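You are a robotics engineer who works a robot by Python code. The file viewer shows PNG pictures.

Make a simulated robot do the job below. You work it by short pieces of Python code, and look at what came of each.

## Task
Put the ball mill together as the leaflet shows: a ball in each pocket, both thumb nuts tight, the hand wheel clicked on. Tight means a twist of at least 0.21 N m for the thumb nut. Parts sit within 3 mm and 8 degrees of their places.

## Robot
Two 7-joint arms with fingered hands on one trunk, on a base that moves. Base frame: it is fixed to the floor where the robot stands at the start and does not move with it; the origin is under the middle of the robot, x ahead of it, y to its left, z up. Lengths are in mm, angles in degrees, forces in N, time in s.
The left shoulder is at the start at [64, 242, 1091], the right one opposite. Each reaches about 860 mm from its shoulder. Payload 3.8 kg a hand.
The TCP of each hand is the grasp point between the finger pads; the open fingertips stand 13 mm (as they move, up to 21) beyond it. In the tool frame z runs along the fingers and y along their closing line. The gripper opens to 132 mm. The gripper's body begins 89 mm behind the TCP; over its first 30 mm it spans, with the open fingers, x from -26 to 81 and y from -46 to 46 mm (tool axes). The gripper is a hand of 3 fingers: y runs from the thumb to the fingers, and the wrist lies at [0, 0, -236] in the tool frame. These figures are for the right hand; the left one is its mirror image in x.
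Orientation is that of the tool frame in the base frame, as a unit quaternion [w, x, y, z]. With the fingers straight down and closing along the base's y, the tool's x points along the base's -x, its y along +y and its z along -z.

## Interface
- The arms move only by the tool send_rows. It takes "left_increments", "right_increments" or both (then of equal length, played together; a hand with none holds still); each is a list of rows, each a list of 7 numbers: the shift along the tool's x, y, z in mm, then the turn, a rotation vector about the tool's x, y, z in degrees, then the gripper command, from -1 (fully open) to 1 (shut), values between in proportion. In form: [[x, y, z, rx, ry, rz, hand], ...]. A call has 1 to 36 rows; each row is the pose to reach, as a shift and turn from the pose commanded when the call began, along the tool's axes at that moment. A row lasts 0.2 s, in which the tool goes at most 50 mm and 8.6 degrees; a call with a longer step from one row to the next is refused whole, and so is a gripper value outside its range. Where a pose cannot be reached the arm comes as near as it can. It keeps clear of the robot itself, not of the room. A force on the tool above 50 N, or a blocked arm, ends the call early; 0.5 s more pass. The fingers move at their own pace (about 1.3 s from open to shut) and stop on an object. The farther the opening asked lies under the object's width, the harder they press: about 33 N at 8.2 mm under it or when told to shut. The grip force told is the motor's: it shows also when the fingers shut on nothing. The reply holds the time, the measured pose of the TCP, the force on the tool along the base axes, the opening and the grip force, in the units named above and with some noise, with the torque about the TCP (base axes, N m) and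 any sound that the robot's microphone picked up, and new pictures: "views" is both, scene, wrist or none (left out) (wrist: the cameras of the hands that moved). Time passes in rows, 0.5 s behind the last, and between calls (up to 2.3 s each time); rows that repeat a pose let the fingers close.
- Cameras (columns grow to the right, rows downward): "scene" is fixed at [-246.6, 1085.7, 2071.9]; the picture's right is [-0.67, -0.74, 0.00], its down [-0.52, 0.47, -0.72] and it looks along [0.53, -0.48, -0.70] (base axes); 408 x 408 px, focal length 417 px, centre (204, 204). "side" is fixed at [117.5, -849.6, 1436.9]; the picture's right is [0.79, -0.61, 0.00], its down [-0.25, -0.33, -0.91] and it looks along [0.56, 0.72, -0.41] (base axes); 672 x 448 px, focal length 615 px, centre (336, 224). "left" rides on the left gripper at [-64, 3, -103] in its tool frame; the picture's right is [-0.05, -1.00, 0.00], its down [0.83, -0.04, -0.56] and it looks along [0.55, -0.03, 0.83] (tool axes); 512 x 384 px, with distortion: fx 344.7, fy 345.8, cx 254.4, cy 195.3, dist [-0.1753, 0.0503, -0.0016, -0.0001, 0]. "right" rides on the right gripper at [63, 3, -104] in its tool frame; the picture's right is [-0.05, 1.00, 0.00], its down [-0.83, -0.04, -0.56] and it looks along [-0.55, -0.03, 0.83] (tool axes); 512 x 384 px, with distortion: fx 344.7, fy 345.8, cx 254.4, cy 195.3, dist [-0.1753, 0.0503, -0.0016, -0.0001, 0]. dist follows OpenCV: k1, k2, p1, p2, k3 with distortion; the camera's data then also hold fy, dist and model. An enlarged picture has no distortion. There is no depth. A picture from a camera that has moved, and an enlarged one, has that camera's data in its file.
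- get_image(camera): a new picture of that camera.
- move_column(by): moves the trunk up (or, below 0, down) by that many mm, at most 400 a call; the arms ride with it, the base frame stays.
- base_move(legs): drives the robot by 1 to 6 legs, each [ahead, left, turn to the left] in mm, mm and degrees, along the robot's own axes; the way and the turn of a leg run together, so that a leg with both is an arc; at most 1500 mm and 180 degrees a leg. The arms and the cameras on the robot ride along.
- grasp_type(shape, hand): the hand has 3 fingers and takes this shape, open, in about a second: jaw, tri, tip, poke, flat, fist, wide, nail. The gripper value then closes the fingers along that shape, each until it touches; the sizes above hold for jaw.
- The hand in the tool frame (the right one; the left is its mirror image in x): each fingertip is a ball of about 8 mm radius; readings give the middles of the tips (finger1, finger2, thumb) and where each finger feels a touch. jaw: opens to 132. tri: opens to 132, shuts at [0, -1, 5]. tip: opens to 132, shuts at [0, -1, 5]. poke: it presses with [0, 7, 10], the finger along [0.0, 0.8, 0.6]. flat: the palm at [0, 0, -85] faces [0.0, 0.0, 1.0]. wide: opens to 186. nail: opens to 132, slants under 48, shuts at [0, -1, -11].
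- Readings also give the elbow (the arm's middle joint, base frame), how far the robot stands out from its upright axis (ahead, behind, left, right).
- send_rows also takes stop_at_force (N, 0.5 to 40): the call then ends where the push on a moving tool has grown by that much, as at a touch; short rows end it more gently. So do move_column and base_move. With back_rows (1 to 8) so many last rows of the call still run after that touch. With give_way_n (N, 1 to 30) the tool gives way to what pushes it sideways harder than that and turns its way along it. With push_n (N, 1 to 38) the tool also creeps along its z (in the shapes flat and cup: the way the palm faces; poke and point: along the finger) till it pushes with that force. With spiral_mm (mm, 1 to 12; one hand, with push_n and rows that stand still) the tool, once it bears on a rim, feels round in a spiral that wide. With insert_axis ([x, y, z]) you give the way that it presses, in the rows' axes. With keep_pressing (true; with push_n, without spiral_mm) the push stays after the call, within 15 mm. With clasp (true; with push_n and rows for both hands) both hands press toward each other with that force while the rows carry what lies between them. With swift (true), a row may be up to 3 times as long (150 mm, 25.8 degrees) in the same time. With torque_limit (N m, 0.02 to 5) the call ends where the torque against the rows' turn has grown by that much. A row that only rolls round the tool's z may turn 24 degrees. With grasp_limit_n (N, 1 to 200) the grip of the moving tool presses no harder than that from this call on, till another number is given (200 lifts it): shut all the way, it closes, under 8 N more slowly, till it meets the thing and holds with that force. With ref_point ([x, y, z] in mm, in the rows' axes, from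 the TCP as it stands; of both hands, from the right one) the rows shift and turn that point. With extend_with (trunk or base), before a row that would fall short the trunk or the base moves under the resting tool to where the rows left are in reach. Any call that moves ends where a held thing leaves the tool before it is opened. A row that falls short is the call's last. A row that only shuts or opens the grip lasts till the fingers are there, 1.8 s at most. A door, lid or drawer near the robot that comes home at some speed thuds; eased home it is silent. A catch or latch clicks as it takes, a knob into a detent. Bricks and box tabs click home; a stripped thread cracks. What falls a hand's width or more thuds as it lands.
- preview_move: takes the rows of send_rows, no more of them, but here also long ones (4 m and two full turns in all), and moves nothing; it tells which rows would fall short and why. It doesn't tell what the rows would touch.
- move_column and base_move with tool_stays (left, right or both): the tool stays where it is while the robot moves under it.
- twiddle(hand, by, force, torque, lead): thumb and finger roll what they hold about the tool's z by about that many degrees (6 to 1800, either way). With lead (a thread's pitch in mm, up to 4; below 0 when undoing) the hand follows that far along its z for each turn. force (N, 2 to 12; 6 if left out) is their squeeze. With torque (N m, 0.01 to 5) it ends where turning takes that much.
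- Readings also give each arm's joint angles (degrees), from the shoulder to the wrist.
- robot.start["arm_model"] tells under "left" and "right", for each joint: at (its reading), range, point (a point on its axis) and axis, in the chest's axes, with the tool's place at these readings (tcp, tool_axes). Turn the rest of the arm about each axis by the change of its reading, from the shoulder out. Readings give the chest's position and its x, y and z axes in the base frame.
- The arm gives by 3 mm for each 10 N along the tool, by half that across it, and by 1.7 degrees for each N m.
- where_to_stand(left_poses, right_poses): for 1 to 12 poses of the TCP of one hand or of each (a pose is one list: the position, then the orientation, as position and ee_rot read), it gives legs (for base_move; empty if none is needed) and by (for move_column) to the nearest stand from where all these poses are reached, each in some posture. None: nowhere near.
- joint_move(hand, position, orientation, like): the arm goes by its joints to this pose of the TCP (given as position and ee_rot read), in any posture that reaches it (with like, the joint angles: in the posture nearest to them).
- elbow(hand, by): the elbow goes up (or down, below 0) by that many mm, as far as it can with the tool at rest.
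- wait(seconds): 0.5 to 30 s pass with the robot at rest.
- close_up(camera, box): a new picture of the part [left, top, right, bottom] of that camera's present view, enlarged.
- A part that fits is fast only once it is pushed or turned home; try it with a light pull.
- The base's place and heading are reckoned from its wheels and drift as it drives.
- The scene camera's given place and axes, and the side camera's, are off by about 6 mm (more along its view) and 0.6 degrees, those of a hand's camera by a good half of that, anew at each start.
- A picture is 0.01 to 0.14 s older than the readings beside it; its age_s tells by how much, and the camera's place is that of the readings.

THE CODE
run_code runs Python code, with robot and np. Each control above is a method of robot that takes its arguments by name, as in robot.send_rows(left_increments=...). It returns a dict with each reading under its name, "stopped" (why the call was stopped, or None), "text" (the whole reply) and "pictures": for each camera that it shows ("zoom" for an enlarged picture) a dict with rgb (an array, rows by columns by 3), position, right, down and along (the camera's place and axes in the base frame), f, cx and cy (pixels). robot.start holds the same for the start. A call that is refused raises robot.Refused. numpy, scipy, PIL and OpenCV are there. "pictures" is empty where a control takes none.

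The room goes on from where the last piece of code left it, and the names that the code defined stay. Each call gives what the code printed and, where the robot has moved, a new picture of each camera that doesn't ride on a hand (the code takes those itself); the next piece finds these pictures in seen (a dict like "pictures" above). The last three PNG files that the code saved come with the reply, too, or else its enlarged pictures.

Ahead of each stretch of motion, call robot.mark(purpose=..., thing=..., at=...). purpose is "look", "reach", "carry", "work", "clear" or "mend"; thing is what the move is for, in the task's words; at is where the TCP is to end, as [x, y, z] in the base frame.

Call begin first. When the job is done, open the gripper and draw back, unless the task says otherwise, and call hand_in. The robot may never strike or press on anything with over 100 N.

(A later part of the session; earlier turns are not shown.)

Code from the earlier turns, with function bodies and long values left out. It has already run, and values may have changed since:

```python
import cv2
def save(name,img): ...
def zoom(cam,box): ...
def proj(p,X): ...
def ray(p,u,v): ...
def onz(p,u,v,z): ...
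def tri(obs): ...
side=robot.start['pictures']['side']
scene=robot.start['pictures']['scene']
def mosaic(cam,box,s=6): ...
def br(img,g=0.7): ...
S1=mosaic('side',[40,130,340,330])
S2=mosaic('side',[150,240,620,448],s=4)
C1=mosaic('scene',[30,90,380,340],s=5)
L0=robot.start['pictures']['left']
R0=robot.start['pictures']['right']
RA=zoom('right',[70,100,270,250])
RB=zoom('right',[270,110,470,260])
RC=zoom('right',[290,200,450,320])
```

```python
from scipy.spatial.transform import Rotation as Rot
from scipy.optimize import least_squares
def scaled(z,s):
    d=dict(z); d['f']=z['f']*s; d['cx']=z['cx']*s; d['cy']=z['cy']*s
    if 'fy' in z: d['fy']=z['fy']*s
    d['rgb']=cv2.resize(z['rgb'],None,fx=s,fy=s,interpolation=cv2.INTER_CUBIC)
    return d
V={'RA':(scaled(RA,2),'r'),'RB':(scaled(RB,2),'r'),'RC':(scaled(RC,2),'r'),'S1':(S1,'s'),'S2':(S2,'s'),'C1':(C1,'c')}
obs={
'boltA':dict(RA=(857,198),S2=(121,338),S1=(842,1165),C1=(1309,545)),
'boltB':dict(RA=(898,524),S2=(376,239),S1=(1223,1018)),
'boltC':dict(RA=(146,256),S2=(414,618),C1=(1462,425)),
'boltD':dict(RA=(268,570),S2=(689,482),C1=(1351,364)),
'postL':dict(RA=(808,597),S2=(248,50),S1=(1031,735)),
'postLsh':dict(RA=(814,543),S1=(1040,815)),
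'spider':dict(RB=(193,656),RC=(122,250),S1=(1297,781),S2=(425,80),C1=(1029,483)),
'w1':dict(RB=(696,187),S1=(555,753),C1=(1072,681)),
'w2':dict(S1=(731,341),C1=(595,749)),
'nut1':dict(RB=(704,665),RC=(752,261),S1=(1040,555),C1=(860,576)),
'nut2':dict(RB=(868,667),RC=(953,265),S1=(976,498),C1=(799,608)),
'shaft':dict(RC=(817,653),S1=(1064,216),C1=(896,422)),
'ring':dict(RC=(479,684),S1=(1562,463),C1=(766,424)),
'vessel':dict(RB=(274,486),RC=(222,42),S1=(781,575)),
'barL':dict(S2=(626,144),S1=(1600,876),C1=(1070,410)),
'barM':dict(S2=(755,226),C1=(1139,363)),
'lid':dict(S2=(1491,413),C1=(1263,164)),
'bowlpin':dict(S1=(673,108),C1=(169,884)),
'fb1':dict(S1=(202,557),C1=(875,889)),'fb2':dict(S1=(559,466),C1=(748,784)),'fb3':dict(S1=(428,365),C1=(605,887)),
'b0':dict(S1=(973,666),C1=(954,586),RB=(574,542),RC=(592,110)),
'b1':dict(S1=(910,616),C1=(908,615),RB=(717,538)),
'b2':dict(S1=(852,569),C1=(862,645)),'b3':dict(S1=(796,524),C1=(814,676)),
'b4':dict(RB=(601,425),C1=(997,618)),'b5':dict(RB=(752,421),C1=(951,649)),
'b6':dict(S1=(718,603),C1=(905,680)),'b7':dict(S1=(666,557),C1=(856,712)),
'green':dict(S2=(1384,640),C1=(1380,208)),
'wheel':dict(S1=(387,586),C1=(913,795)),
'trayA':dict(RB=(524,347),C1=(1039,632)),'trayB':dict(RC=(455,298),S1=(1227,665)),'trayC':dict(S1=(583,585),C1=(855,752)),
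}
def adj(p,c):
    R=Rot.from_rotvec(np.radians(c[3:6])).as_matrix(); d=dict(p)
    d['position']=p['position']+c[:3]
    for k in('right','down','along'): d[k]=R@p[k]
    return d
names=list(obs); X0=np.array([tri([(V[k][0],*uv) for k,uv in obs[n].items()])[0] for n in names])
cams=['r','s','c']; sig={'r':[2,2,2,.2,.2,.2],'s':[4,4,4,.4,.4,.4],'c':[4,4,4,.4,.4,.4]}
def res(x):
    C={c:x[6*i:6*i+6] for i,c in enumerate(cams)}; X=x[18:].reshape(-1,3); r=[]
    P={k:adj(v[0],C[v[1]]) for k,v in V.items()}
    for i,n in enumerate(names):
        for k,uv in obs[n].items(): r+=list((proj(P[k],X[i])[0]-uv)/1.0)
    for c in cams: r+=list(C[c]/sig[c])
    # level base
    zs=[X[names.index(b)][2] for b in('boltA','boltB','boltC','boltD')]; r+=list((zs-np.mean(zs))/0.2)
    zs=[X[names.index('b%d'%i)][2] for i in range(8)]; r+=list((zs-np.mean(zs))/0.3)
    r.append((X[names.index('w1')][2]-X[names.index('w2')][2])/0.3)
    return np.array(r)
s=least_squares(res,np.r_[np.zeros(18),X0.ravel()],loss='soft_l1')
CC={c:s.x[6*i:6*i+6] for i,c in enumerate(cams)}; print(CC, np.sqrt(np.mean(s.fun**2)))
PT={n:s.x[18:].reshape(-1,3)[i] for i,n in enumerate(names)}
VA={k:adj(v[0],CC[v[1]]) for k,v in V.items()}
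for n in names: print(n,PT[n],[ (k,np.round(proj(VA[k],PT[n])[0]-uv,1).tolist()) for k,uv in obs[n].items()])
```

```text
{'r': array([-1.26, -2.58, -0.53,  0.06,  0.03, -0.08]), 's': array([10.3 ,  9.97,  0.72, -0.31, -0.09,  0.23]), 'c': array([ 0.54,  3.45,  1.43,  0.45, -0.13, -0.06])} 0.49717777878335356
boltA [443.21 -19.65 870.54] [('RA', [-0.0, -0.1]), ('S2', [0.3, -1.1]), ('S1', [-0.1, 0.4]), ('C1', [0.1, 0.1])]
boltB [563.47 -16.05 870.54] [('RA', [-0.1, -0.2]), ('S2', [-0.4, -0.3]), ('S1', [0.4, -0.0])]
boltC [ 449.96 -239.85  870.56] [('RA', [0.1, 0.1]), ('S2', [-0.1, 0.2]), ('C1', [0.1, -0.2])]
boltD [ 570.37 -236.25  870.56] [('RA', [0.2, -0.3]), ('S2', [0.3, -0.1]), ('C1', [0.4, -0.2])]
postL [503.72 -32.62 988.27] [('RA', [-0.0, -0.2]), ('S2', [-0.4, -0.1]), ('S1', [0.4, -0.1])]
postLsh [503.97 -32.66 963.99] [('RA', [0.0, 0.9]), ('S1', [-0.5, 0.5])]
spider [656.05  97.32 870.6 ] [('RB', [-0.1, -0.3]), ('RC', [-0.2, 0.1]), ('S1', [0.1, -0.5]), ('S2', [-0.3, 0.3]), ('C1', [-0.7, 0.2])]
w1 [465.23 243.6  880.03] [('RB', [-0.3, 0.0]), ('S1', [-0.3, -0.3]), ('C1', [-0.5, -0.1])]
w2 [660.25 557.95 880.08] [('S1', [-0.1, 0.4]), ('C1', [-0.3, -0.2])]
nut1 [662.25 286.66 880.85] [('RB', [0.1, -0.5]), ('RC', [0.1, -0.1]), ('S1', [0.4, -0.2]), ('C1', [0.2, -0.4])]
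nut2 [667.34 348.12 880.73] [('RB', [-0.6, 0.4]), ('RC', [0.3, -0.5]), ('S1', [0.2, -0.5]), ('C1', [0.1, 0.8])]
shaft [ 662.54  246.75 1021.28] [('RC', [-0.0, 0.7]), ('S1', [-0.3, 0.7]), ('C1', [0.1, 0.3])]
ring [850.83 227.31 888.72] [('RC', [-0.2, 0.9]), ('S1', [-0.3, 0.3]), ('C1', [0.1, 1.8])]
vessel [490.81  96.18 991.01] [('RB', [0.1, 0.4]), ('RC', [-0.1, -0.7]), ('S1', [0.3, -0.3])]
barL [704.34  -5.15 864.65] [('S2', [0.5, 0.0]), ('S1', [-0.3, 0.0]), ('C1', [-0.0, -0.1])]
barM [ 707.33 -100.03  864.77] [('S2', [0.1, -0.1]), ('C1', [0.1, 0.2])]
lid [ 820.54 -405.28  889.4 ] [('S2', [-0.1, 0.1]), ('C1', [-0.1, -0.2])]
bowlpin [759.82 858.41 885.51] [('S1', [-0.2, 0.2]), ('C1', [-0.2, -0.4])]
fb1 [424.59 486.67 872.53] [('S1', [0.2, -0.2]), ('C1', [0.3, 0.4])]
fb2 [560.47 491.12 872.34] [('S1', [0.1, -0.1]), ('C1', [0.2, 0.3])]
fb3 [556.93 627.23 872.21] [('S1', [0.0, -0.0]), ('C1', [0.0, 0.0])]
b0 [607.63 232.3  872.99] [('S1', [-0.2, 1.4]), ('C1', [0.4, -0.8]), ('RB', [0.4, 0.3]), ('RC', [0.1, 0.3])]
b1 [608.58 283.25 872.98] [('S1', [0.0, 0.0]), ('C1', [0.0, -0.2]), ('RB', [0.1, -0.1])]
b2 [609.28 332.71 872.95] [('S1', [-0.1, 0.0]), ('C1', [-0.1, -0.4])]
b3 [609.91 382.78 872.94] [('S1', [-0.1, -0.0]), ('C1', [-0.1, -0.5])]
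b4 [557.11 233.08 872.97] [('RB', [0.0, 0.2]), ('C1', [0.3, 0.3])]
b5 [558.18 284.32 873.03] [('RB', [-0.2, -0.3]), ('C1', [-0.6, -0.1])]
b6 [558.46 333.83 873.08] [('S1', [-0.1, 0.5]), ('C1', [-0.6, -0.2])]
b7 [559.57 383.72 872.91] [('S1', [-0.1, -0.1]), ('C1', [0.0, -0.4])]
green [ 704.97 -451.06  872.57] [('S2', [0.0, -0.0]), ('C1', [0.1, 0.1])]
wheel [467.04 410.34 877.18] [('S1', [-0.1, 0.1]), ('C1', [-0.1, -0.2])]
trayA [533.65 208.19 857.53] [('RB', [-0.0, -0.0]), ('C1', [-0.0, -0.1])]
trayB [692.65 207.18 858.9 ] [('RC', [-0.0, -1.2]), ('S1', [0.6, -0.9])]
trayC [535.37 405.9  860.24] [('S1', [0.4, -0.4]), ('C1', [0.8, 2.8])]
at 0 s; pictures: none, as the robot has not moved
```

```python
def circ3(c,r,n=180,t0=0,t1=360):
    t=np.radians(np.linspace(t0,t1,n)); return np.stack([c[0]+r*np.cos(t),c[1]+r*np.sin(t),np.full(n,c[2])],1)
def fitc(pts,z0,xy=None,z=None):
    # pts: list of (view,u,v) on a level circle
    P0=np.array([onz(p,u,v,z0) for p,u,v in pts]); c0=P0.mean(0)[:2] if xy is None else np.array(xy[:2])
    def un(x): return (x[:2] if xy is None else np.array(xy[:2])),(x[2] if z is None else z),x[3]
    def f(x):
        c,zz,r=un(x); return [np.linalg.norm(onz(p,u,v,zz)[:2]-c)-r for p,u,v in pts]+list(1e-4*(x-x0))
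    x0=np.r_[c0,z0,np.linalg.norm(P0[:,:2]-c0,axis=1).mean()]
    s=least_squares(f,x0); c,zz,r=un(s.x)
    return np.r_[c,zz,r],round(float(np.abs(s.fun).max()),2)
def P(k,*uv): return [(VA[k],u,v) for u,v in uv]
print('bowl rim out',fitc(P('C1',(79,895),(260,868),(180,811),(160,947))+P('S1',(543,104),(680,56),(640,122)),900,xy=PT['bowlpin']))
print('bowl rim in',fitc(P('C1',(89,893),(251,868),(180,818),(160,939))+P('S1',(559,102),(680,62)),900,xy=PT['bowlpin']))
print('bowl bot',fitc(P('C1',(170,979),(240,950),(110,960))+P('S1',(650,209),(570,195)),852,xy=PT['bowlpin']))
print('w1 top',fitc(P('S1',(461,764),(649,741),(555,713),(555,794))+P('RB',(600,210),(794,165),(710,99),(680,270)),880))
print('w1 bot',fitc(P('S1',(560,871),(480,852),(640,840))+P('RB',(680,67),(590,120)),852,xy=PT['w1']))
print('w1 hole',fitc(P('S1',(533,756),(577,751))+P('RB',(674,191),(718,183)),880,z=880))
print('seat out',fitc(P('RA',(327,375),(747,410),(520,211),(560,571))+P('S2',(217,420),(390,505),(400,307)),875))
print('seat in',fitc(P('RA',(351,380),(731,410),(520,228),(560,551))+P('S2',(235,418),(390,494),(400,315)),875))
print('lid top',fitc(P('S2',(1311,425),(1668,475),(1450,348),(1520,556))+P('C1',(1325,180),(1265,141)),875,xy=PT['lid']))
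print('lid bot',fitc(P('S2',(1520,604),(1350,540),(1630,570))+P('C1',(1280,229)),852,xy=PT['lid']))
print('lid boss',fitc(P('S2',(1428,408),(1554,422),(1490,380),(1495,451)),889,z=889.4))
print('lid hole',fitc(P('S2',(1443,408),(1539,420),(1490,387),(1495,441)),889,z=889.4))
print('ring top',fitc(P('RC',(318,625),(602,605),(465,530),(440,713))+P('C1',(824,449),(770,412),(768,484))+P('S1',(1430,535)),862))
print('ring boss',fitc(P('RC',(434,688),(523,680),(478,656))+P('S1',(1520,466),(1604,460),(1562,447)),889,z=888.7))
print('ring hole',fitc(P('RC',(452,686),(510,681))+P('S1',(1533,465),(1590,461)),889,z=888.7))
print('spider hub',fitc(P('RC',(43,255),(200,245),(120,309))+P('S1',(1221,786),(1373,778),(1297,746),(1297,817)),870.6,z=870.6))
print('spider hole',fitc(P('RC',(98,252),(146,248))+P('S1',(1274,782),(1320,780)),870.6,z=870.6))
print('wheel top',fitc(P('S1',(305,598),(468,577),(390,555),(385,621))+P('C1',(876,797),(950,793),(913,768)),877))
print('nut top',fitc(P('S1',(935,502),(1016,495),(976,483),(976,515)),880.7,z=880.7))
for n,a,b in[('postL',(1040,815),(1065,1120)),]: pass
def zon(p,u,v,xy):
    d=ray(p,u,v); o=p['position']; t=((np.array(xy[:2])-o[:2])@d[:2])/(d[:2]@d[:2]); return o+t*d
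def wid(p,u1,u2,v,xy):
    return np.linalg.norm(zon(p,u1,v,xy)-zon(p,u2,v,xy))
s1=VA['S1'];s2=VA['S2'];c1=VA['C1']
print('post base',zon(s1,1065,1118,PT['postL']),'w',wid(s1,1006,1074,815,PT['postL']),'thread',wid(s1,1021,1050,775,PT['postL']))
print('postR',onz(s2,522,248,988.3),onz(s1,1442,1032,988.3),onz(s1,1447,1123,964))
x=PT['shaft']
print('shaft',[zon(s1,*uv,x)[2].round(1) for uv in[(1069,254),(1087,485),(1093,567),(1098,640)]],wid(s1,1054,1078,235,x),wid(s1,1060,1096,380,x),wid(s1,1067,1112,520,x),wid(s1,1054,1134,567,x))
print('ball',wid(s1,937,1009,666,PT['b0']))
print('barR',onz(s2,901,319,864.7),'hole',wid(s2,889,913,319,onz(s2,901,319,864.7)),wid(s2,735,775,226,PT['barM']),[onz(s2,*uv,864.7) for uv in[(580,146),(636,122),(954,323),(895,351)]], zon(s2,895,372,onz(s2,895,351,864.7)))
print('w3',onz(c1,598,1012,880))
print('blades',[np.round(onz(s1,*uv,864)-PT['spider'],1) for uv in[(1152,828),(1227,869),(1351,866),(1437,821),(1441,768),(1364,733),(1251,735),(1163,773)]])
print('blade tip',tri([(s1,1152,828),(VA['RC'],33,120)]),tri([(s1,1163,773),(VA['RC'],156,97)]),tri([(s1,1441,768),(VA['RC'],197,330)]))
print('glass',fitc(P('C1',(342,950),(511,930),(425,1008))+P('S1',(345,310),(624,290),(480,346)),852))
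print('leaf1',[onz(c1,*uv,852) for uv in[(962,452),(815,357)]],onz(s2,1192,447,852),tri([(c1,840,131),(adj(side,CC['s']),347.5,117.3)]))
print('leaf2',[onz(c1,*uv,852) for uv in[(342,867),(764,588),(202,730)]],tri([(c1,146,505),(adj(side,CC['s']),191,68)]))
print('table',[onz(c1,*uv,852) for uv in[(1659,340),(550,1249),(1000,870),(0,838)]],onz(s2,1860,466,852))
```

```text
bowl rim out (array([759.82, 858.41, 895.51,  58.97]), 7.01)
bowl rim in (array([759.82, 858.41, 892.51,  54.29]), 4.49)
bowl bot (array([759.82, 858.41, 854.34,  59.36]), 2.73)
w1 top (array([465.46, 243.81, 879.92,  29.12]), 0.45)
w1 bot (array([465.23, 243.6 , 851.41,  27.36]), 0.68)
w1 hole (array([465.37, 243.68, 880.  ,   6.71]), 0.17)
seat out (array([ 506.99, -128.32,  873.7 ,   66.76]), 1.43)
seat in (array([ 506.48, -127.16,  873.22,   60.08]), 0.86)
lid top (array([ 820.54, -405.28,  874.8 ,   65.05]), 0.74)
lid bot (array([ 820.54, -405.28,  851.72,   62.02]), 1.07)
lid boss (array([ 819.74, -405.78,  889.4 ,   23.01]), 0.1)
lid hole (array([ 820.37, -405.35,  889.4 ,   17.5 ]), 0.06)
ring top (array([849.96, 226.86, 863.88,  50.13]), 2.08)
ring boss (array([850.92, 227.18, 888.7 ,  15.88]), 0.46)
ring hole (array([851.21, 228.03, 888.7 ,  10.5 ]), 0.42)
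spider hub (array([656.06,  97.16, 870.6 ,  24.52]), 0.38)
spider hole (array([656.03,  97.34, 870.6 ,   7.42]), 0.04)
wheel top (array([466.62, 410.8 , 876.49,  27.94]), 1.36)
nut top (array([666.65, 347.21, 880.7 ,  15.07]), 0.15)
post base [503.55 -32.54 868.58] w 17.845456135675587 thread 7.5690630151466065
postR [ 509.88 -222.63  988.3 ] [ 509.69 -222.49  988.3 ] [ 509.74 -223.06  964.  ]
shaft [np.float64(1007.9), np.float64(922.2), np.float64(890.6), np.float64(861.9)] 8.011642908223116 12.237061927649115 15.572036143393463 27.85197752652006
ball 24.274813187920948
barR [ 710.43 -195.16  864.7 ] hole 9.990864244946229 17.758226511463157 [array([685.81,   6.45, 864.7 ]), array([720.23,   9.51, 864.7 ]), array([ 726.04, -210.76,  864.7 ]), array([ 693.12, -211.39,  864.7 ])] [ 693.35 -211.6   854.45]
w3 [471.38 696.68 880.  ]
blades [array([-47.8,  11.1,  -6.6]), array([-42.1, -26.9,  -6.6]), array([ -9.9, -48.8,  -6.6]), array([ 27.8, -40.3,  -6.6]), array([ 48.8, -10.2,  -6.6]), array([41.8, 26.8, -6.6]), array([10.7, 48.5, -6.6]), array([-26.4,  42.3,  -6.6])]
blade tip (array([588.12,  67.32, 889.32]), [0.81, 0.81]) (array([603.28, 104.18, 879.11]), [9.91, 9.91]) (array([729.83, 130.69, 834.99]), [2.96, 2.96])
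glass (array([619.6 , 740.11, 853.32,  59.51]), 0.2)
leaf1 [array([739.12,  95.56, 852.  ]), array([929.45, 102.72, 852.  ])] [ 755.35 -318.37  852.  ] (array([ 886.  ,  103.78, 1117.84]), [0.26, 0.26])
leaf2 [array([715.6 , 750.55, 852.  ]), array([727.46, 335.72, 852.  ]), array([904.61, 759.3 , 852.  ])] (array([ 858.84,  758.  , 1120.56]), [0.23, 0.23])
table [array([ 409.4, -496.9,  852. ]), array([367.86, 815.58, 852.  ]), array([387.42, 397.37, 852.  ]), array([911.27, 923.77, 852.  ])] [ 953.66 -484.6   852.  ]
at 0 s; pictures: none, as the robot has not moved
```

```python
H=mosaic('scene',[290,60,408,200],s=6); save('a.png',br(H['rgb']))
H2=mosaic('scene',[230,180,408,408],s=4); save('b.png',br(H2['rgb']))
def Rdown(psi):
    a=np.radians(psi); return np.array([[-np.sin(a),np.cos(a),0],[np.cos(a),np.sin(a),0],[0,0,-1.]]).T
def q_of(R):
    x,y,z,w=Rot.from_matrix(R).as_quat(); return [float(w),float(x),float(y),float(z)]
def R_of(q): return Rot.from_quat([q[1],q[2],q[3],q[0]]).as_matrix()
def pose(p,psi): return [float(a) for a in p]+q_of(Rdown(psi))
print(robot.where_to_stand(left_poses=[pose([760,858,875],-20),pose([760,858,1000],-20)])['text'])
print(robot.where_to_stand(left_poses=[pose([507,-128,890],-30),pose([507,-128,1130],0),pose([851,227,880],0),pose([660,558,870],0),pose([471,697,870],0),pose([662,247,1100],0)],right_poses=[pose([820,-405,880],0),pose([707,-100,860],0),pose([507,-128,1100],0)])['text'])
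print(robot.where_to_stand(left_poses=[pose([851,227,880],0)])['text'])
print('glass top',zon(c1,385,772,[619.6,740.1]))
```

```text
legs: [[225.0, 525.0, 0.0]]
by: 0.0
legs: None
by: None
legs: [[225.0, 0.0, 0.0], [0.0, 0.0, -15.0]]
by: 0.0
glass top [ 619.19  739.09 1034.8 ]
at 0 s; pictures: scene, side, a.png, b.png
```

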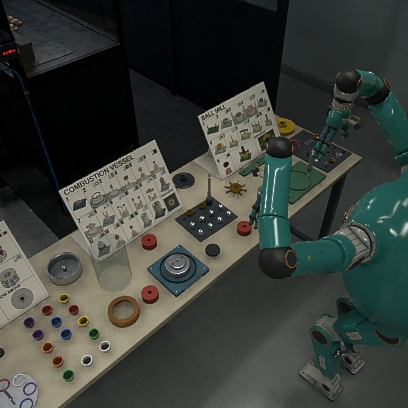

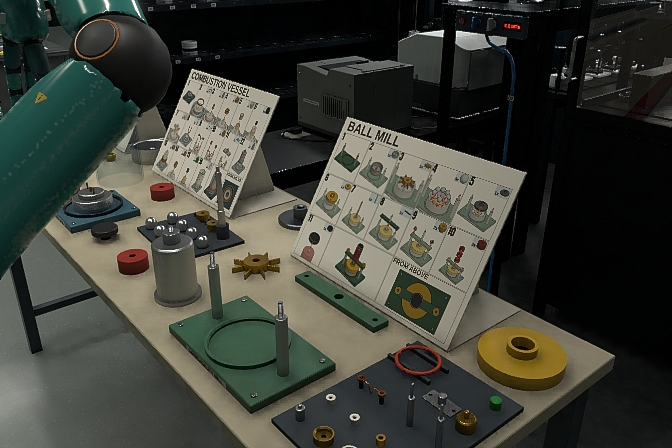

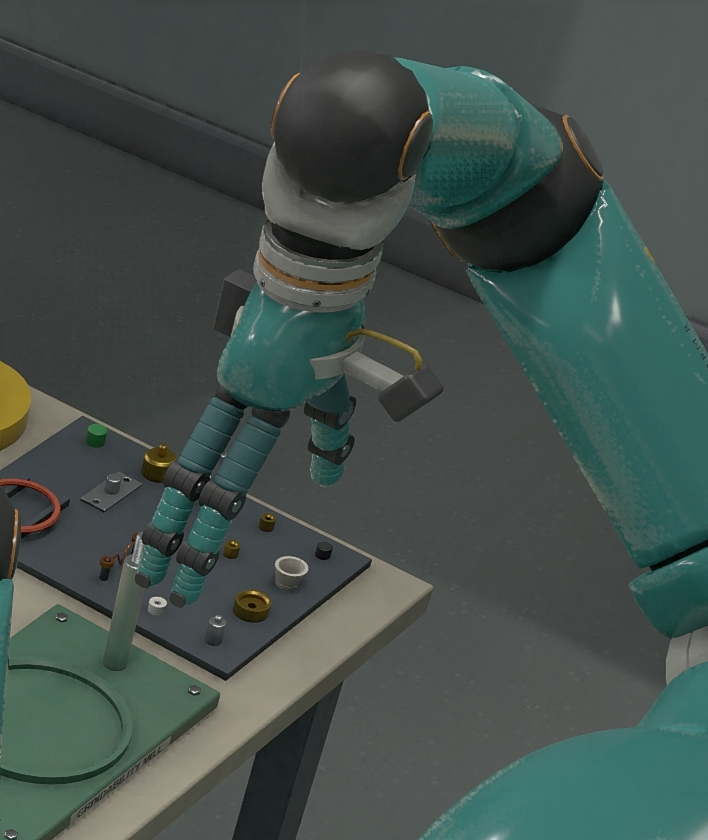

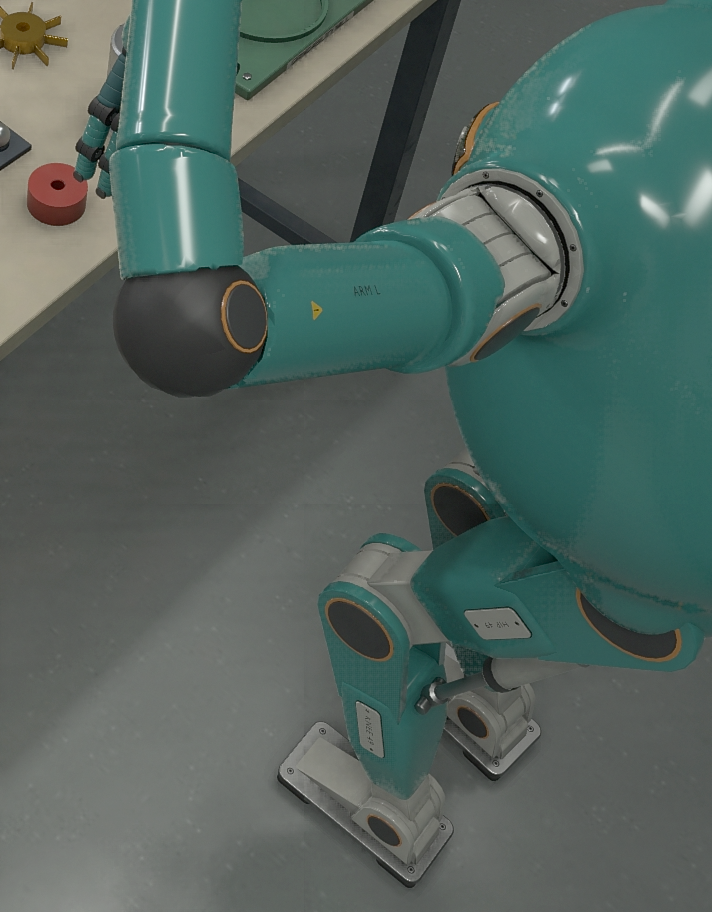

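```python
import time
def ok(hand,p,psi,b):
    a=np.radians(b[2]); Rz=np.array([[np.cos(a),np.sin(a),0],[-np.sin(a),np.cos(a),0],[0,0,1]])
    pp=Rz@(np.array(p,float)-[b[0],b[1],0])
    r=robot.where_to_stand(**{hand+'_poses':[pose(pp,psi-b[2])]})
    return 'Y' if (r['legs'] is not None and len(r['legs'])==0 and not r['by']) else ('c%d'%r['by'] if r['legs'] is not None and len(r['legs'])==0 else '-')
T=[('left','mill lo',[507,-128,890],-30),('left','mill hi',[507,-128,1110],0),('left','postR',[510,-223,1000],0),('left','ring',[851,227,880],0),('left','w2',[660,558,870],0),('left','w3',[471,697,870],0),('right','lid',[820,-405,882],0),('right','mill lo',[507,-128,920],0),('right','mill hi',[507,-128,1100],0)]
t=time.time()
for b in [(100,0,0),(150,-30,0),(190,-50,0)]:
    print(b,[(h[0],n,ok(h,p,psi,b)) for h,n,p,psi in T],time.time()-t)
```

```text
(100, 0, 0) [('l', 'mill lo', 'Y'), ('l', 'mill hi', '-'), ('l', 'postR', '-'), ('l', 'ring', '-'), ('l', 'w2', '-'), ('l', 'w3', '-'), ('r', 'lid', '-'), ('r', 'mill lo', 'Y'), ('r', 'mill hi', 'Y')] 3.470040798187256
(150, -30, 0) [('l', 'mill lo', 'Y'), ('l', 'mill hi', '-'), ('l', 'postR', '-'), ('l', 'ring', '-'), ('l', 'w2', '-'), ('l', 'w3', '-'), ('r', 'lid', '-'), ('r', 'mill lo', 'Y'), ('r', 'mill hi', 'Y')] 6.500185966491699
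(190, -50, 0) [('l', 'mill lo', 'Y'), ('l', 'mill hi', '-'), ('l', 'postR', 'Y'), ('l', 'ring', '-'), ('l', 'w2', '-'), ('l', 'w3', '-'), ('r', 'lid', '-'), ('r', 'mill lo', 'Y'), ('r', 'mill hi', 'Y')] 9.302456140518188
at 0 s; pictures: scene, side
```

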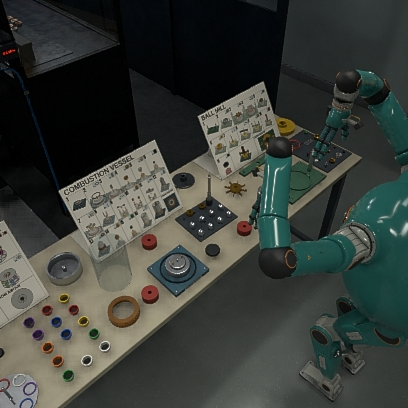

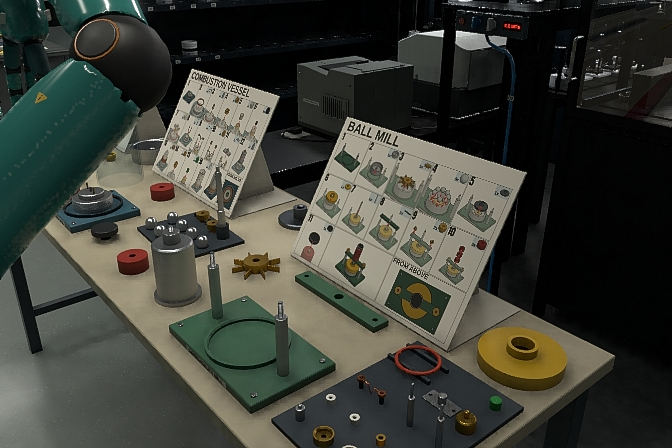

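```python
AM=robot.start['arm_model']
st=dict(robot.start)
def chest(s=None):
    s=s or st; return np.array(s['chest position']),np.array(s['chest axes']).T
def fk(hand,q,ch=None,full=False):
    m=AM[hand]; R=np.eye(3); t=np.zeros(3); pts=[]
    for i in range(7):
        a=np.array(m['axis'][i]); a=a/np.linalg.norm(a); p=np.array(m['point'][i])
        pts.append(R@p+t)
        Ri=Rot.from_rotvec(a*np.radians(q[i]-m['at'][i])).as_matrix()
        t=t+R@(p-Ri@p); R=R@Ri
    c,Rc=ch or chest()
    P=c+Rc@(R@np.array(m['tcp'])+t); Rt=Rc@R@np.array(m['tool_axes']).T
    if full: return P,Rt,np.array([c+Rc@p for p in pts])
    return P,Rt
for h in('left','right'):
    print(fk(h,st[h+'_joint angles'],full=True))
def cur(hand,s=None):
    s=s or st; return np.array(s[hand+'_position'],float),R_of(s[hand+'_ee_rot'])
def rows_to(hand,poses,grip,base=None):
    p0,R0=base or cur(hand); out=[]
    for i,(p,R) in enumerate(poses):
        g=grip[i] if hasattr(grip,'__len__') else grip
        out.append([float(a) for a in np.r_[R0.T@(np.array(p)-p0),np.degrees(Rot.from_matrix(R0.T@R).as_rotvec()),g]])
    return out
def pv(hand,wps):
    r=robot.preview_move(**{hand+'_increments':rows_to(hand,[(p,Rdown(a)) for p,a in wps],-1)})
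    return r
r=pv('left',[([400,300,1150],45),([570,300,1050],0),([570,400,880],0)]); print(r.keys()); print(r['text'])
r=pv('left',[([400,300,1150],45),([570,300,1050],0),([660,280,880],0)]); print(r['text'])
```

```text
(array([ 288.36,  331.69, 1151.96]), array([[-1., -0.,  0.],
       [-0.,  1., -0.],
       [-0., -0., -1.]]), array([[  51.8 ,  174.3 , 1092.52],
       [  64.27,  242.2 , 1091.06],
       [  72.33,  329.88, 1130.94],
       [ 110.72,  524.02, 1243.39],
       [ 174.65,  475.99, 1302.96],
       [ 288.08,  331.73, 1388.31],
       [ 288.13,  331.74, 1333.33]]))
(array([ 303.61,   17.28, 1232.2 ]), array([[-1.,  0., -0.],
       [ 0.,  1.,  0.],
       [ 0.,  0., -1.]]), array([[  51.8 , -173.5 , 1092.52],
       [  76.21, -231.4 , 1121.1 ],
       [ 153.25, -242.93, 1178.48],
       [ 327.85, -243.67, 1324.4 ],
       [ 336.18, -162.94, 1382.3 ],
       [ 303.69,   17.27, 1468.51],
       [ 303.68,   17.3 , 1413.53]]))
dict_keys(['stopped', 'text', 'left hand would fall short', 'left fingertips at the last pose, as now bent (base frame)', 'pictures'])
left hand would fall short: row 2 (row 2: joint 2 at its end (1 is at the shoulder); short by 22.0 mm and 5.0 degrees; another posture of the arm reaches the last pose; with extend_with the robot looks for a place from which the rows are in reach)
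left fingertips at the last pose, as now bent (base frame): [[645.0, 388.0, 875.0], [645.0, 412.0, 875.0], [496.0, 400.0, 876.0]]
left hand would fall short: row 2, 3 (row 2: joint 2 at its end (1 is at the shoulder); short by 22.0 mm and 5.0 degrees; another posture of the arm reaches the last pose; with extend_with the robot looks for a place from which the rows are in reach)
left fingertips at the last pose, as now bent (base frame): [[735.0, 268.0, 875.0], [735.0, 292.0, 875.0], [586.0, 280.0, 876.0]]
at 0 s; pictures: scene, side
```

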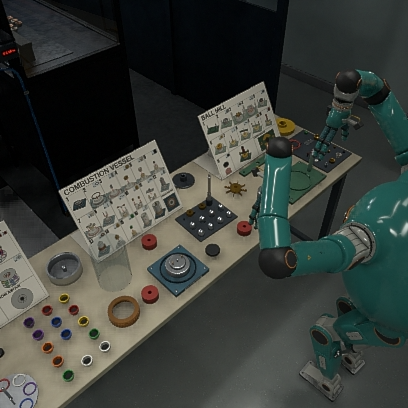

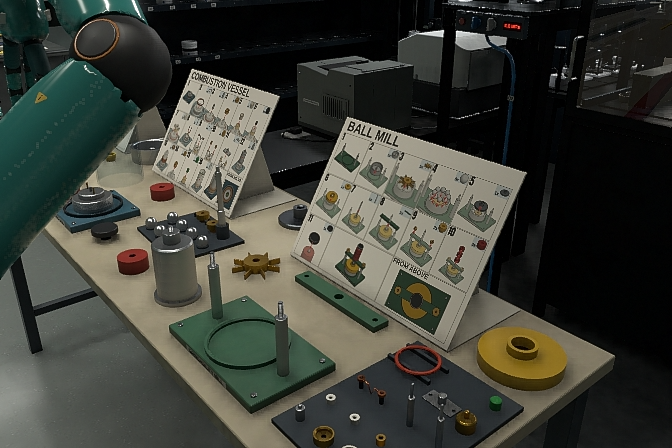

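```python
CH0=chest(robot.start)
def ch_at(b,ch=CH0):
    Rz=Rot.from_euler('z',b[2],degrees=True).as_matrix()
    return Rz@ch[0]+[b[0],b[1],0],Rz@ch[1]
def ik(hand,p,R,q0,ch=None,w=0.02,qref=None):
    rg=np.array(AM[hand]['range']); mid=rg.mean(1); half=(rg[:,1]-rg[:,0])/2
    def f(q):
        P,Rt=fk(hand,q,ch)
        reg=w*10*((q-mid)/half)**3 if qref is None else w*(q-qref)*0.2
        return np.r_[P-p,np.degrees(Rot.from_matrix(Rt@R.T).as_rotvec())*4,reg]
    s=least_squares(f,np.clip(q0,rg[:,0]+.1,rg[:,1]-.1),bounds=(rg[:,0],rg[:,1]),max_nfev=80)
    return s.x,np.linalg.norm(s.fun[:6]),fk(hand,s.x,ch,True)[2][3]
qL=np.array([110,40,-50,70,-50,90,0.]); qR=np.array([130,40,-55,70,130,-100,0.])
for b in [(200,480,0)]:
    for p,a in[([760,858,875],-20),([760,858,1050],-20),([600,858,1080],-20)]:
        print(b,p,ik('left',np.array(p),Rdown(a),qL,ch_at(b),w=.1))
    for p,a in[([851,227,880],0),([851,227,880],90)]:
        print(b,p,ik('right',np.array(p),Rdown(a),qR,ch_at(b),w=.1))
for b in [(190,-40,0)]:
    for h,n,p,a in T:
        print(b,h,n,ik(h,np.array(p),Rdown(a),qL if h=='left' else qR,ch_at(b),w=.1))
```

```text
(200, 480, 0) [760, 858, 875] (array([  87.69,   76.9 ,  -58.03,   83.93,  -89.62,   90.97, -172.  ]), np.float64(1.5793248753549078), array([ 481.85,  968.99, 1105.8 ]))
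(200, 480, 0) [760, 858, 1050] (array([ 102.67,   74.88,  -46.91,   76.17,  -89.57,  115.  , -172.  ]), np.float64(8.743561921598372), array([ 500.46,  947.11, 1157.21]))
(200, 480, 0) [600, 858, 1080] (array([ 117.16,  103.34,  -64.86,  109.54,  -65.11,  108.2 , -161.56]), np.float64(0.006384685473039813), array([ 364.94, 1010.3 , 1211.61]))
(200, 480, 0) [851, 227, 880] (array([109.75,  53.56, -82.84,  57.79,  98.99, -85.71,  27.84]), np.float64(0.0019830895258859046), array([ 574.65,  114.14, 1133.96]))
(200, 480, 0) [851, 227, 880] (array([109.73,  53.56, -82.8 ,  57.81,  98.96, -85.72, -62.14]), np.float64(0.002009915145352362), array([ 574.65,  114.12, 1133.91]))
(190, -40, 0) left mill lo (array([127.23,  25.97, -84.89, 111.05, -79.63,  76.75, -99.46]), np.float64(0.0008714016883805923), array([ 581.82,  154.57, 1189.4 ]))
(190, -40, 0) left mill hi (array([146.65,  32.42, -71.58,  95.83, -54.97,  94.57, -80.66]), np.float64(0.0033125950498361745), array([ 531.  ,  167.28, 1305.69]))
(190, -40, 0) left postR (array([140.42,  14.07, -77.69,  85.59, -65.9 ,  86.  , -78.82]), np.float64(0.0025955640683826627), array([ 541.21,   74.27, 1245.07]))
(190, -40, 0) left ring (array([ 110.96,   52.43,  -85.93,   52.62,  -78.6 ,   84.96, -156.32]), np.float64(0.006441245841622909), array([ 567.43,  319.71, 1136.7 ]))
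(190, -40, 0) left w2 (array([  46.68,   95.  ,  -24.22,   81.4 ,  -89.53,   86.44, -172.  ]), np.float64(31.018342416746528), array([ 351.67,  510.43, 1114.91]))
(190, -40, 0) left w3 (array([  92.03,  127.63, -100.65,  100.26,  -89.79,   59.03, -172.  ]), np.float64(93.55796504888681), array([ 224.66,  497.85, 1214.1 ]))
(190, -40, 0) right lid (array([105.98,  65.91, -81.82,  60.47,  99.61, -85.45,  17.71]), np.float64(0.0019726797801415705), array([ 528.19, -467.55, 1136.99]))
(190, -40, 0) right mill lo (array([122.25,  60.15, -81.06, 137.32, 102.56, -79.77, 102.64]), np.float64(0.007297687635904423), array([ 543.16, -421.26, 1202.82]))
(190, -40, 0) right mill hi (array([139.11,  63.89, -67.52, 121.74, 129.02, -96.87,  93.74]), np.float64(0.0029123490298935883), array([ 503.23, -422.15, 1282.2 ]))
at 0 s; pictures: none, as the robot has not moved
```

```python
sA=adj(side,CC['s']); cA=adj(scene,CC['c'])
print('leg left',onz(sA,37,351,0),'leg right',onz(cA,322,240,0), onz(R0,132,55,0))
print('leaf3 corner',onz(c1,97,1028,852),'brown',onz(c1,469,1092,875))
h2=adj(H2,CC['c'])
def ony(p,u,v,y):
    d=ray(p,u,v); return p['position']+d*(y-p['position'][1])/d[1]
print('foot',onz(h2,278,778,0),onz(h2,322,724,10),'knee',ony(h2,358,630,140),ony(h2,320,600,140),'emblem',ony(h2,470,135,0),'belly',ony(h2,447,370,60))
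# outlines
def draw(view,curves,col=(255,0,0),g=0.7,crop=None):
    im=np.ascontiguousarray(br(view['rgb'],g).astype(np.uint8))
    for c in curves:
        uv=proj(view,c)-0.5
        if len(uv)==1: cv2.drawMarker(im,tuple(np.round(uv[0]).astype(int).tolist()),col,cv2.MARKER_CROSS,12,1)
        else: cv2.polylines(im,[np.round(uv*16).astype(np.int32)],False,col,1,cv2.LINE_AA,4)
    return im
def look(cam,X,half,cal=None):
    # enlarged picture round a point; half in mm
    p=robot.get_image(camera=cam)['pictures'][cam]
    if cal is not None: p=adj(p,cal)
    uv=proj(p,X)[0]; d=(np.array(X)-p['position'])@p['along']; hh=half*p['f']/d
    h,w=p['rgb'].shape[:2]; hw=hh*w/h
    u=np.clip(uv[0],hw,w-hw); v=np.clip(uv[1],hh,h-hh)
    z=zoom(cam,[u-hw,v-hh,u+hw,v+hh])
    return adj(z,cal) if cal is not None else z
z=scaled(look('scene',[760,858,880],85,CC['c']),2)
B=PT['bowlpin']
save('a.png',draw(z,[circ3([B[0],B[1],894],59),circ3([B[0],B[1],894],53),circ3([B[0],B[1],852.5],59),circ3([B[0],B[1],885.5],7),circ3([B[0],B[1],862],7)]))
save('b.png',br(z['rgb']))
```

```text
leg left [ 411.09 1402.58    0.  ] leg right [ 562.25 -664.18    0.  ] [ 465.36 -458.93    0.  ]
leaf3 corner [710.63 949.03 852.  ] brown [482.12 794.65 875.  ]
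foot [104.33 145.02   0.  ] [108.56  53.15  10.  ] knee [ 78.56 140.   407.25] [128.48 140.   404.33] emblem [190.44   0.   987.11] belly [114.7   60.   763.06]
at 0 s; pictures: a.png, b.png
```

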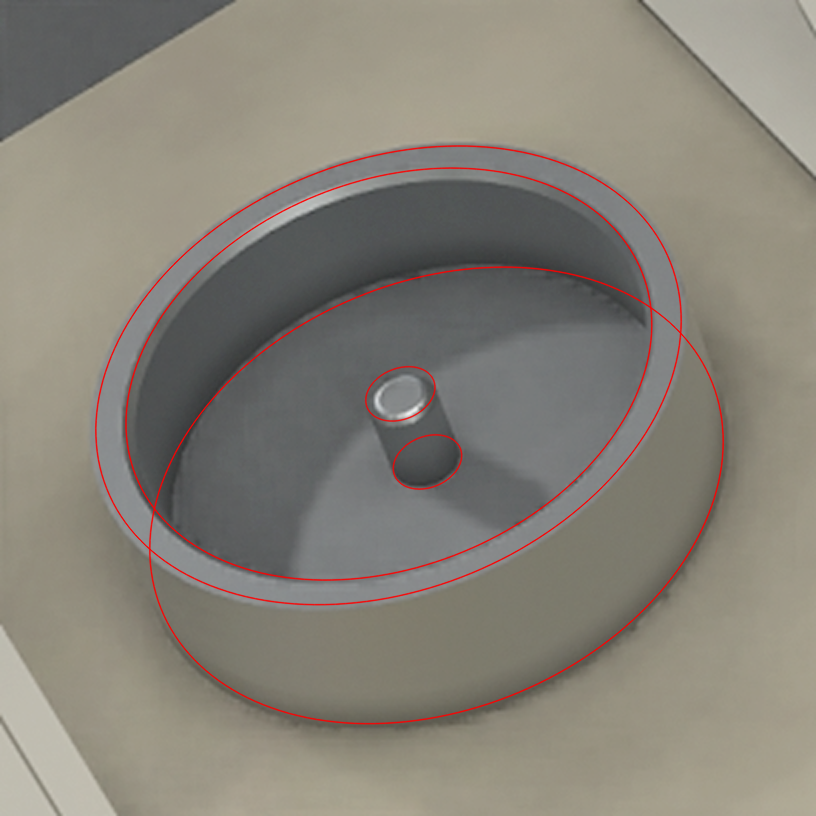

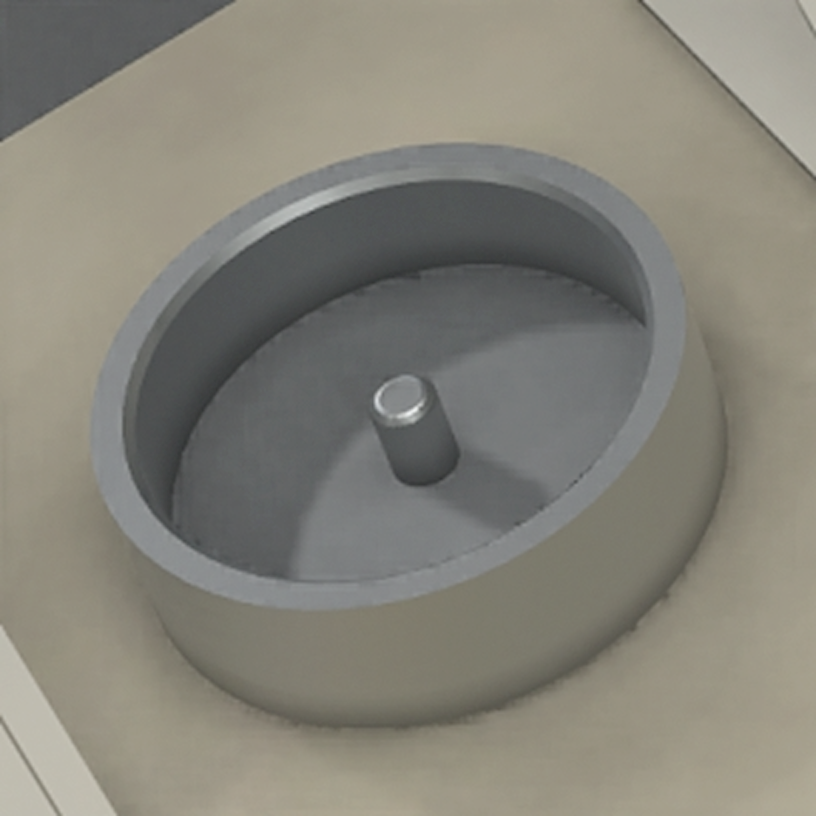

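```python
for i in range(3):
    r=robot.get_image(camera='left'); p=r['pictures']['left']; print(list(r.keys()),p['position'].tolist(),p['along'].tolist())
qL=np.array([110,50,-70,70,-80,90,0.])
b=(190,-40,0)
for n,p,a in [('mill',[507,-128,895],152),('millhi',[507,-128,1110],152),('spider',[656,97,865],152),('b7',[560,384,873],152),('ring',[851,227,880],180),('ringup',[800,227,1000],180),('shaftup',[662,247,1040],152),('w2',[660,558,870],90),('w2up',[620,500,1000],90),('w3',[471,697,870],180),('w3up',[471,650,980],180),('nutL',[504,-33,992],180),('nutR',[510,-223,992],180)]:
    q,e,el=ik('left',np.array(p),Rdown(a),qL,ch_at(b),w=.1); print(n,q.round(),round(e,1),el.round())
for n,p,a in [('wait',[560,-340,1060],180),('lid',[820,-405,882],180),('lid',[820,-405,882],90),('lidup',[780,-420,1020],150),('bar',[707,-100,860],0),('bar',[707,-100,860],180),('bar hi',[507,-128,1100],180),('bar hi',[507,-128,1100],0)]:
    q,e,el=ik('right',np.array(p),Rdown(a),qR,ch_at(b),w=.1); print(n,q.round(),round(e,1),el.round())
b=(180,450,0)
for n,p,a in [('bowl',[760,858,875],170),('bowlup',[740,858,1000],170),('pre',[620,858,1120],170)]:
    q,e,el=ik('left',np.array(p),Rdown(a),qL,ch_at(b),w=.1); print(n,q.round(),round(e,1),el.round())
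```

```text
['stopped', 'text', 'taken', 'pictures'] [353.3, 335.7, 1255.9] [-0.5552, -0.0297, -0.8312]
['stopped', 'text', 'taken', 'pictures'] [353.3, 335.7, 1255.9] [-0.5552, -0.0297, -0.8312]
['stopped', 'text', 'taken', 'pictures'] [353.3, 335.7, 1255.9] [-0.5552, -0.0297, -0.8312]
mill [128.  26. -85. 111. -79.  76.  82.] 0.0 [ 580.  155. 1196.]
millhi [147.  33. -72.  96. -55.  94.  71.] 0.0 [ 530.  168. 1307.]
spider [114.  63. -88. 111. -83.  77.  44.] 0.0 [ 540.  365. 1165.]
b7 [ 40. 117. -30. 121. -74.  66.   1.] 0.0 [ 306.  493. 1223.]
ring [113.  52. -91.  53. -75.  83.  23.] 0.0 [ 567.  318. 1145.]
ringup [127.  64. -94.  69. -70.  91.  31.] 0.0 [ 530.  355. 1218.]
shaftup [129.  86. -85. 104. -68.  97.  19.] 0.0 [ 441.  443. 1230.]
w2 [ 84.  99. -73.  73. -74.  79. -96.] 0.0 [ 371.  499. 1157.]
w2up [ 86. 110. -56.  89. -73.  96. -84.] 0.0 [ 324.  502. 1197.]
w3 [ 40. 121. -68.  71. -39.  61. -44.] 0.0 [ 290.  493. 1229.]
w3up [ 68. 132. -72.  81. -54.  78. -31.] 0.0 [ 231.  477. 1260.]
nutL [134.  47. -78. 124. -65.  83. 105.] 0.0 [ 554.  261. 1254.]
nutR [141.  14. -79.  86. -66.  84. 101.] 0.0 [ 541.   74. 1245.]
wait [ 121.   99.  -67.  123.  119. -103. -125.] 0.0 [ 375. -561. 1217.]
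lid [ 104.   66.  -78.   61.   97.  -87. -162.] 0.0 [ 528. -469. 1130.]
lid [106.  66. -82.  61. 100. -85. -72.] 0.0 [ 528. -468. 1137.]
lidup [ 123.   75.  -87.   67.  106.  -98. -131.] 0.0 [ 492. -487. 1209.]
bar [114.  47. -86.  93.  97. -80.  70.] 0.0 [ 578. -365. 1146.]
bar [ 114.   47.  -85.   93.   96.  -80. -110.] 0.0 [ 578. -366. 1144.]
bar hi [138.  64. -66. 122. 129. -98. -86.] 0.0 [ 506. -422. 1279.]
bar hi [139.  64. -68. 122. 129. -97.  94.] 0.0 [ 503. -422. 1282.]
bowl [106.  78. -87.  75. -78.  81.   9.] 0.0 [ 472.  926. 1153.]
bowlup [122.  83. -91.  76. -73.  94.   9.] 0.0 [ 450.  927. 1209.]
pre [134.  98. -81.  94. -68. 113.  19.] 0.0 [ 370.  965. 1231.]
at 0 s; pictures: none, as the robot has not moved
```

```python
def upd(r):
    for k,v in r.items():
        if k not in('pictures','text'): st[k]=v
    return r
def brief(r,hand):
    out=['stopped=%s'%r.get('stopped')]
    for k in('position','wrist_force','ft_torque','finger_gap','grasp_force','joint angles'):
        out.append('%s=%s'%(k,r.get(hand+'_'+k)))
    known=('position','ee_rot','wrist_force','ft_torque','finger_gap','grasp_force','shape','fingertips','joint angles','elbow')
    for k,v in r.items():
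        if k in('stopped','text','pictures','time','trunk travel left (down, up)','robot x, y, heading','stands out','chest position','chest axes'): continue
        if any(k==h+'_'+x for h in('left','right') for x in known): continue
        out.append('%s=%s'%(k,v))
    print('t=%s'%r.get('time'),' '.join(out))
q,e,el=ik('left',np.array([520,408,1100]),Rdown(170),qL,CH0,w=.1); print(q,e,el)
robot.mark(purpose='reach',thing='bowl',at=[700,858,1100])
r=upd(robot.joint_move(hand='left',position=[520,408,1100],orientation=q_of(Rdown(170)),like=[float(a) for a in q])); print(r['text'])
if not r['stopped']:
    r=upd(robot.base_move(legs=[[180,450,0]])); print(r['text'])
```

```text
[135.89  86.07 -91.97  76.68 -70.43 106.03  10.25] 0.004762077564233181 [ 244.61  479.86 1244.65]
time: 4.4
left_position: [520.0, 408.8, 1098.2]
left_ee_rot: [-0.001, -0.643, 0.765, 0.001]
left_wrist_force: [-1.1, -0.4, 0.6]
left_ft_torque: [-0.01, 0.01, 0.02]
left_finger_gap: 131.9
left_grasp_force: 0.1
left_shape: jaw
left_fingertips: [[-12.0, 74.4, 4.8], [12.2, 73.6, 5.2], [-0.4, -74.4, 3.3]]
left_joint angles: [135.2, 86.0, -92.0, 76.7, -70.4, 105.7, 10.3]
left_elbow: [245.3, 483.4, 1247.1]
right_position: [303.4, 17.8, 1232.1]
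right_ee_rot: [0.0, 0.0, 1.0, 0.001]
right_wrist_force: [-1.0, 0.0, 0.4]
right_ft_torque: [0.01, 0.01, -0.02]
right_finger_gap: 131.7
right_grasp_force: 0.0
right_shape: jaw
right_fingertips: [[12.5, 73.3, 5.2], [-12.2, 75.0, 4.6], [0.4, -75.2, 4.4]]
right_joint angles: [147.7, 39.0, -55.1, 89.4, 130.2, -114.8, 10.2]
right_elbow: [326.5, -247.0, 1326.0]
trunk travel left (down, up): [-400.0, 82.0]
robot x, y, heading: [0.0, 0.5, 0.1]
stands out: [606.0, 280.0, 551.0, 313.0]
chest position: [31.2, -0.1, 1102.8]
chest axes: [[0.9166, 0.0, -0.3998], [0.0, 1.0, 0.0], [0.3998, 0.0, 0.9166]]
time: 9.2
left_position: [694.7, 860.6, 1099.3]
left_ee_rot: [0.0, -0.646, 0.764, 0.0]
left_wrist_force: [1.3, 0.0, 0.1]
left_ft_torque: [0.0, 0.01, -0.03]
left_finger_gap: 131.9
left_grasp_force: 0.1
left_shape: jaw
left_fingertips: [[-12.0, 74.4, 4.8], [12.2, 73.6, 5.2], [-0.4, -74.4, 3.3]]
left_joint angles: [135.2, 86.1, -91.9, 76.8, -70.4, 105.7, 10.3]
left_elbow: [418.6, 933.2, 1243.9]
right_position: [480.8, 469.2, 1232.1]
right_ee_rot: [-0.001, -0.002, 1.0, 0.001]
right_wrist_force: [-0.6, 0.3, -1.1]
right_ft_torque: [-0.02, 0.04, -0.02]
right_finger_gap: 131.7
right_grasp_force: 0.0
right_shape: jaw
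right_fingertips: [[12.5, 73.3, 5.2], [-12.2, 75.0, 4.6], [0.4, -75.2, 4.4]]
right_joint angles: [147.7, 39.0, -55.1, 89.3, 130.2, -114.9, 10.2]
right_elbow: [507.1, 207.8, 1323.4]
trunk travel left (down, up): [-402.0, 80.0]
robot x, y, heading: [181.5, 452.1, 0.4]
stands out: [606.0, 280.0, 551.0, 312.0]
chest position: [209.4, 451.6, 1103.8]
chest axes: [[0.9165, 0.0049, -0.4001], [-0.0055, 1.0, -0.0003], [0.4001, 0.0025, 0.9165]]
at 9 s; pictures: scene, side
```

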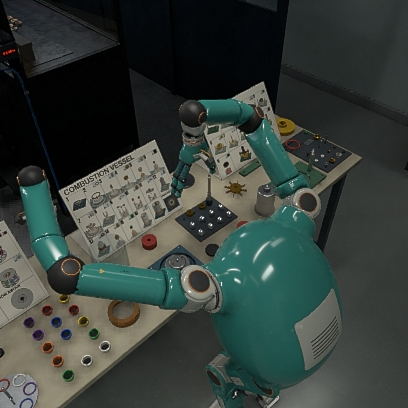

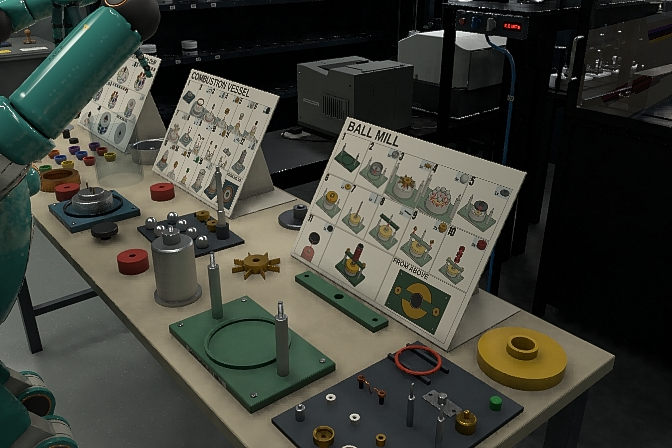

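```python
def snap(cam): return robot.get_image(camera=cam)['pictures'][cam]
def undist_mosaic(cam,s=3,box=None):
    # full, undistorted, enlarged view made of close-ups
    base=snap(cam); box=box or [0,0,512,384]
    tw,th=512/s,384/s; tiles=[]
    nx=int(np.ceil((box[2]-box[0])/(tw*0.9))); ny=int(np.ceil((box[3]-box[1])/(th*0.9)))
    xs=np.linspace(box[0],box[2]-tw,nx) if box[2]-box[0]>tw else [np.clip((box[0]+box[2]-tw)/2,0,512-tw)]
    ys=np.linspace(box[1],box[3]-th,ny) if box[3]-box[1]>th else [np.clip((box[1]+box[3]-th)/2,0,384-th)]
    for y in ys:
        for x in xs: tiles.append(zoom(cam,[x,y,x+tw,y+th]))
    F=base['f']*s
    lo=np.min([[-t['cx']/t['f'],-t['cy']/t['f']] for t in tiles],0); hi=np.max([[(512-t['cx'])/t['f'],(384-t['cy'])/t['f']] for t in tiles],0)
    W,Hh=((hi-lo)*F).astype(int); out=np.zeros((Hh,W,3),np.uint8); cx,cy=-lo*F
    for t in tiles:
        k=F/t['f']; A=np.array([[k,0,cx-k*t['cx']+0.5*k-0.5],[0,k,cy-k*t['cy']+0.5*k-0.5]])
        w=cv2.warpAffine(t['rgb'],A,(W,Hh),flags=cv2.INTER_LINEAR,borderMode=cv2.BORDER_REPLICATE)
        m=cv2.warpAffine(np.ones((384,512),np.uint8),A,(W,Hh),flags=cv2.INTER_NEAREST); out[m>0]=w[m>0]
    return dict(rgb=out,position=base['position'],right=base['right'],down=base['down'],along=base['along'],f=F,cx=cx,cy=cy)
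L1=undist_mosaic('left',2); R1=undist_mosaic('right',2)
pts=[np.array([v]) for v in PT.values()]
save('a.png',draw(L1,pts+[circ3([B[0],B[1],894.5],59.7)])); save('b.png',draw(R1,pts))
print(L1['rgb'].shape,L1['position'])
```

```text
(887, 1186, 3) [ 704.7  925.2 1204.5]
at 9 s; pictures: a.png, b.png
```

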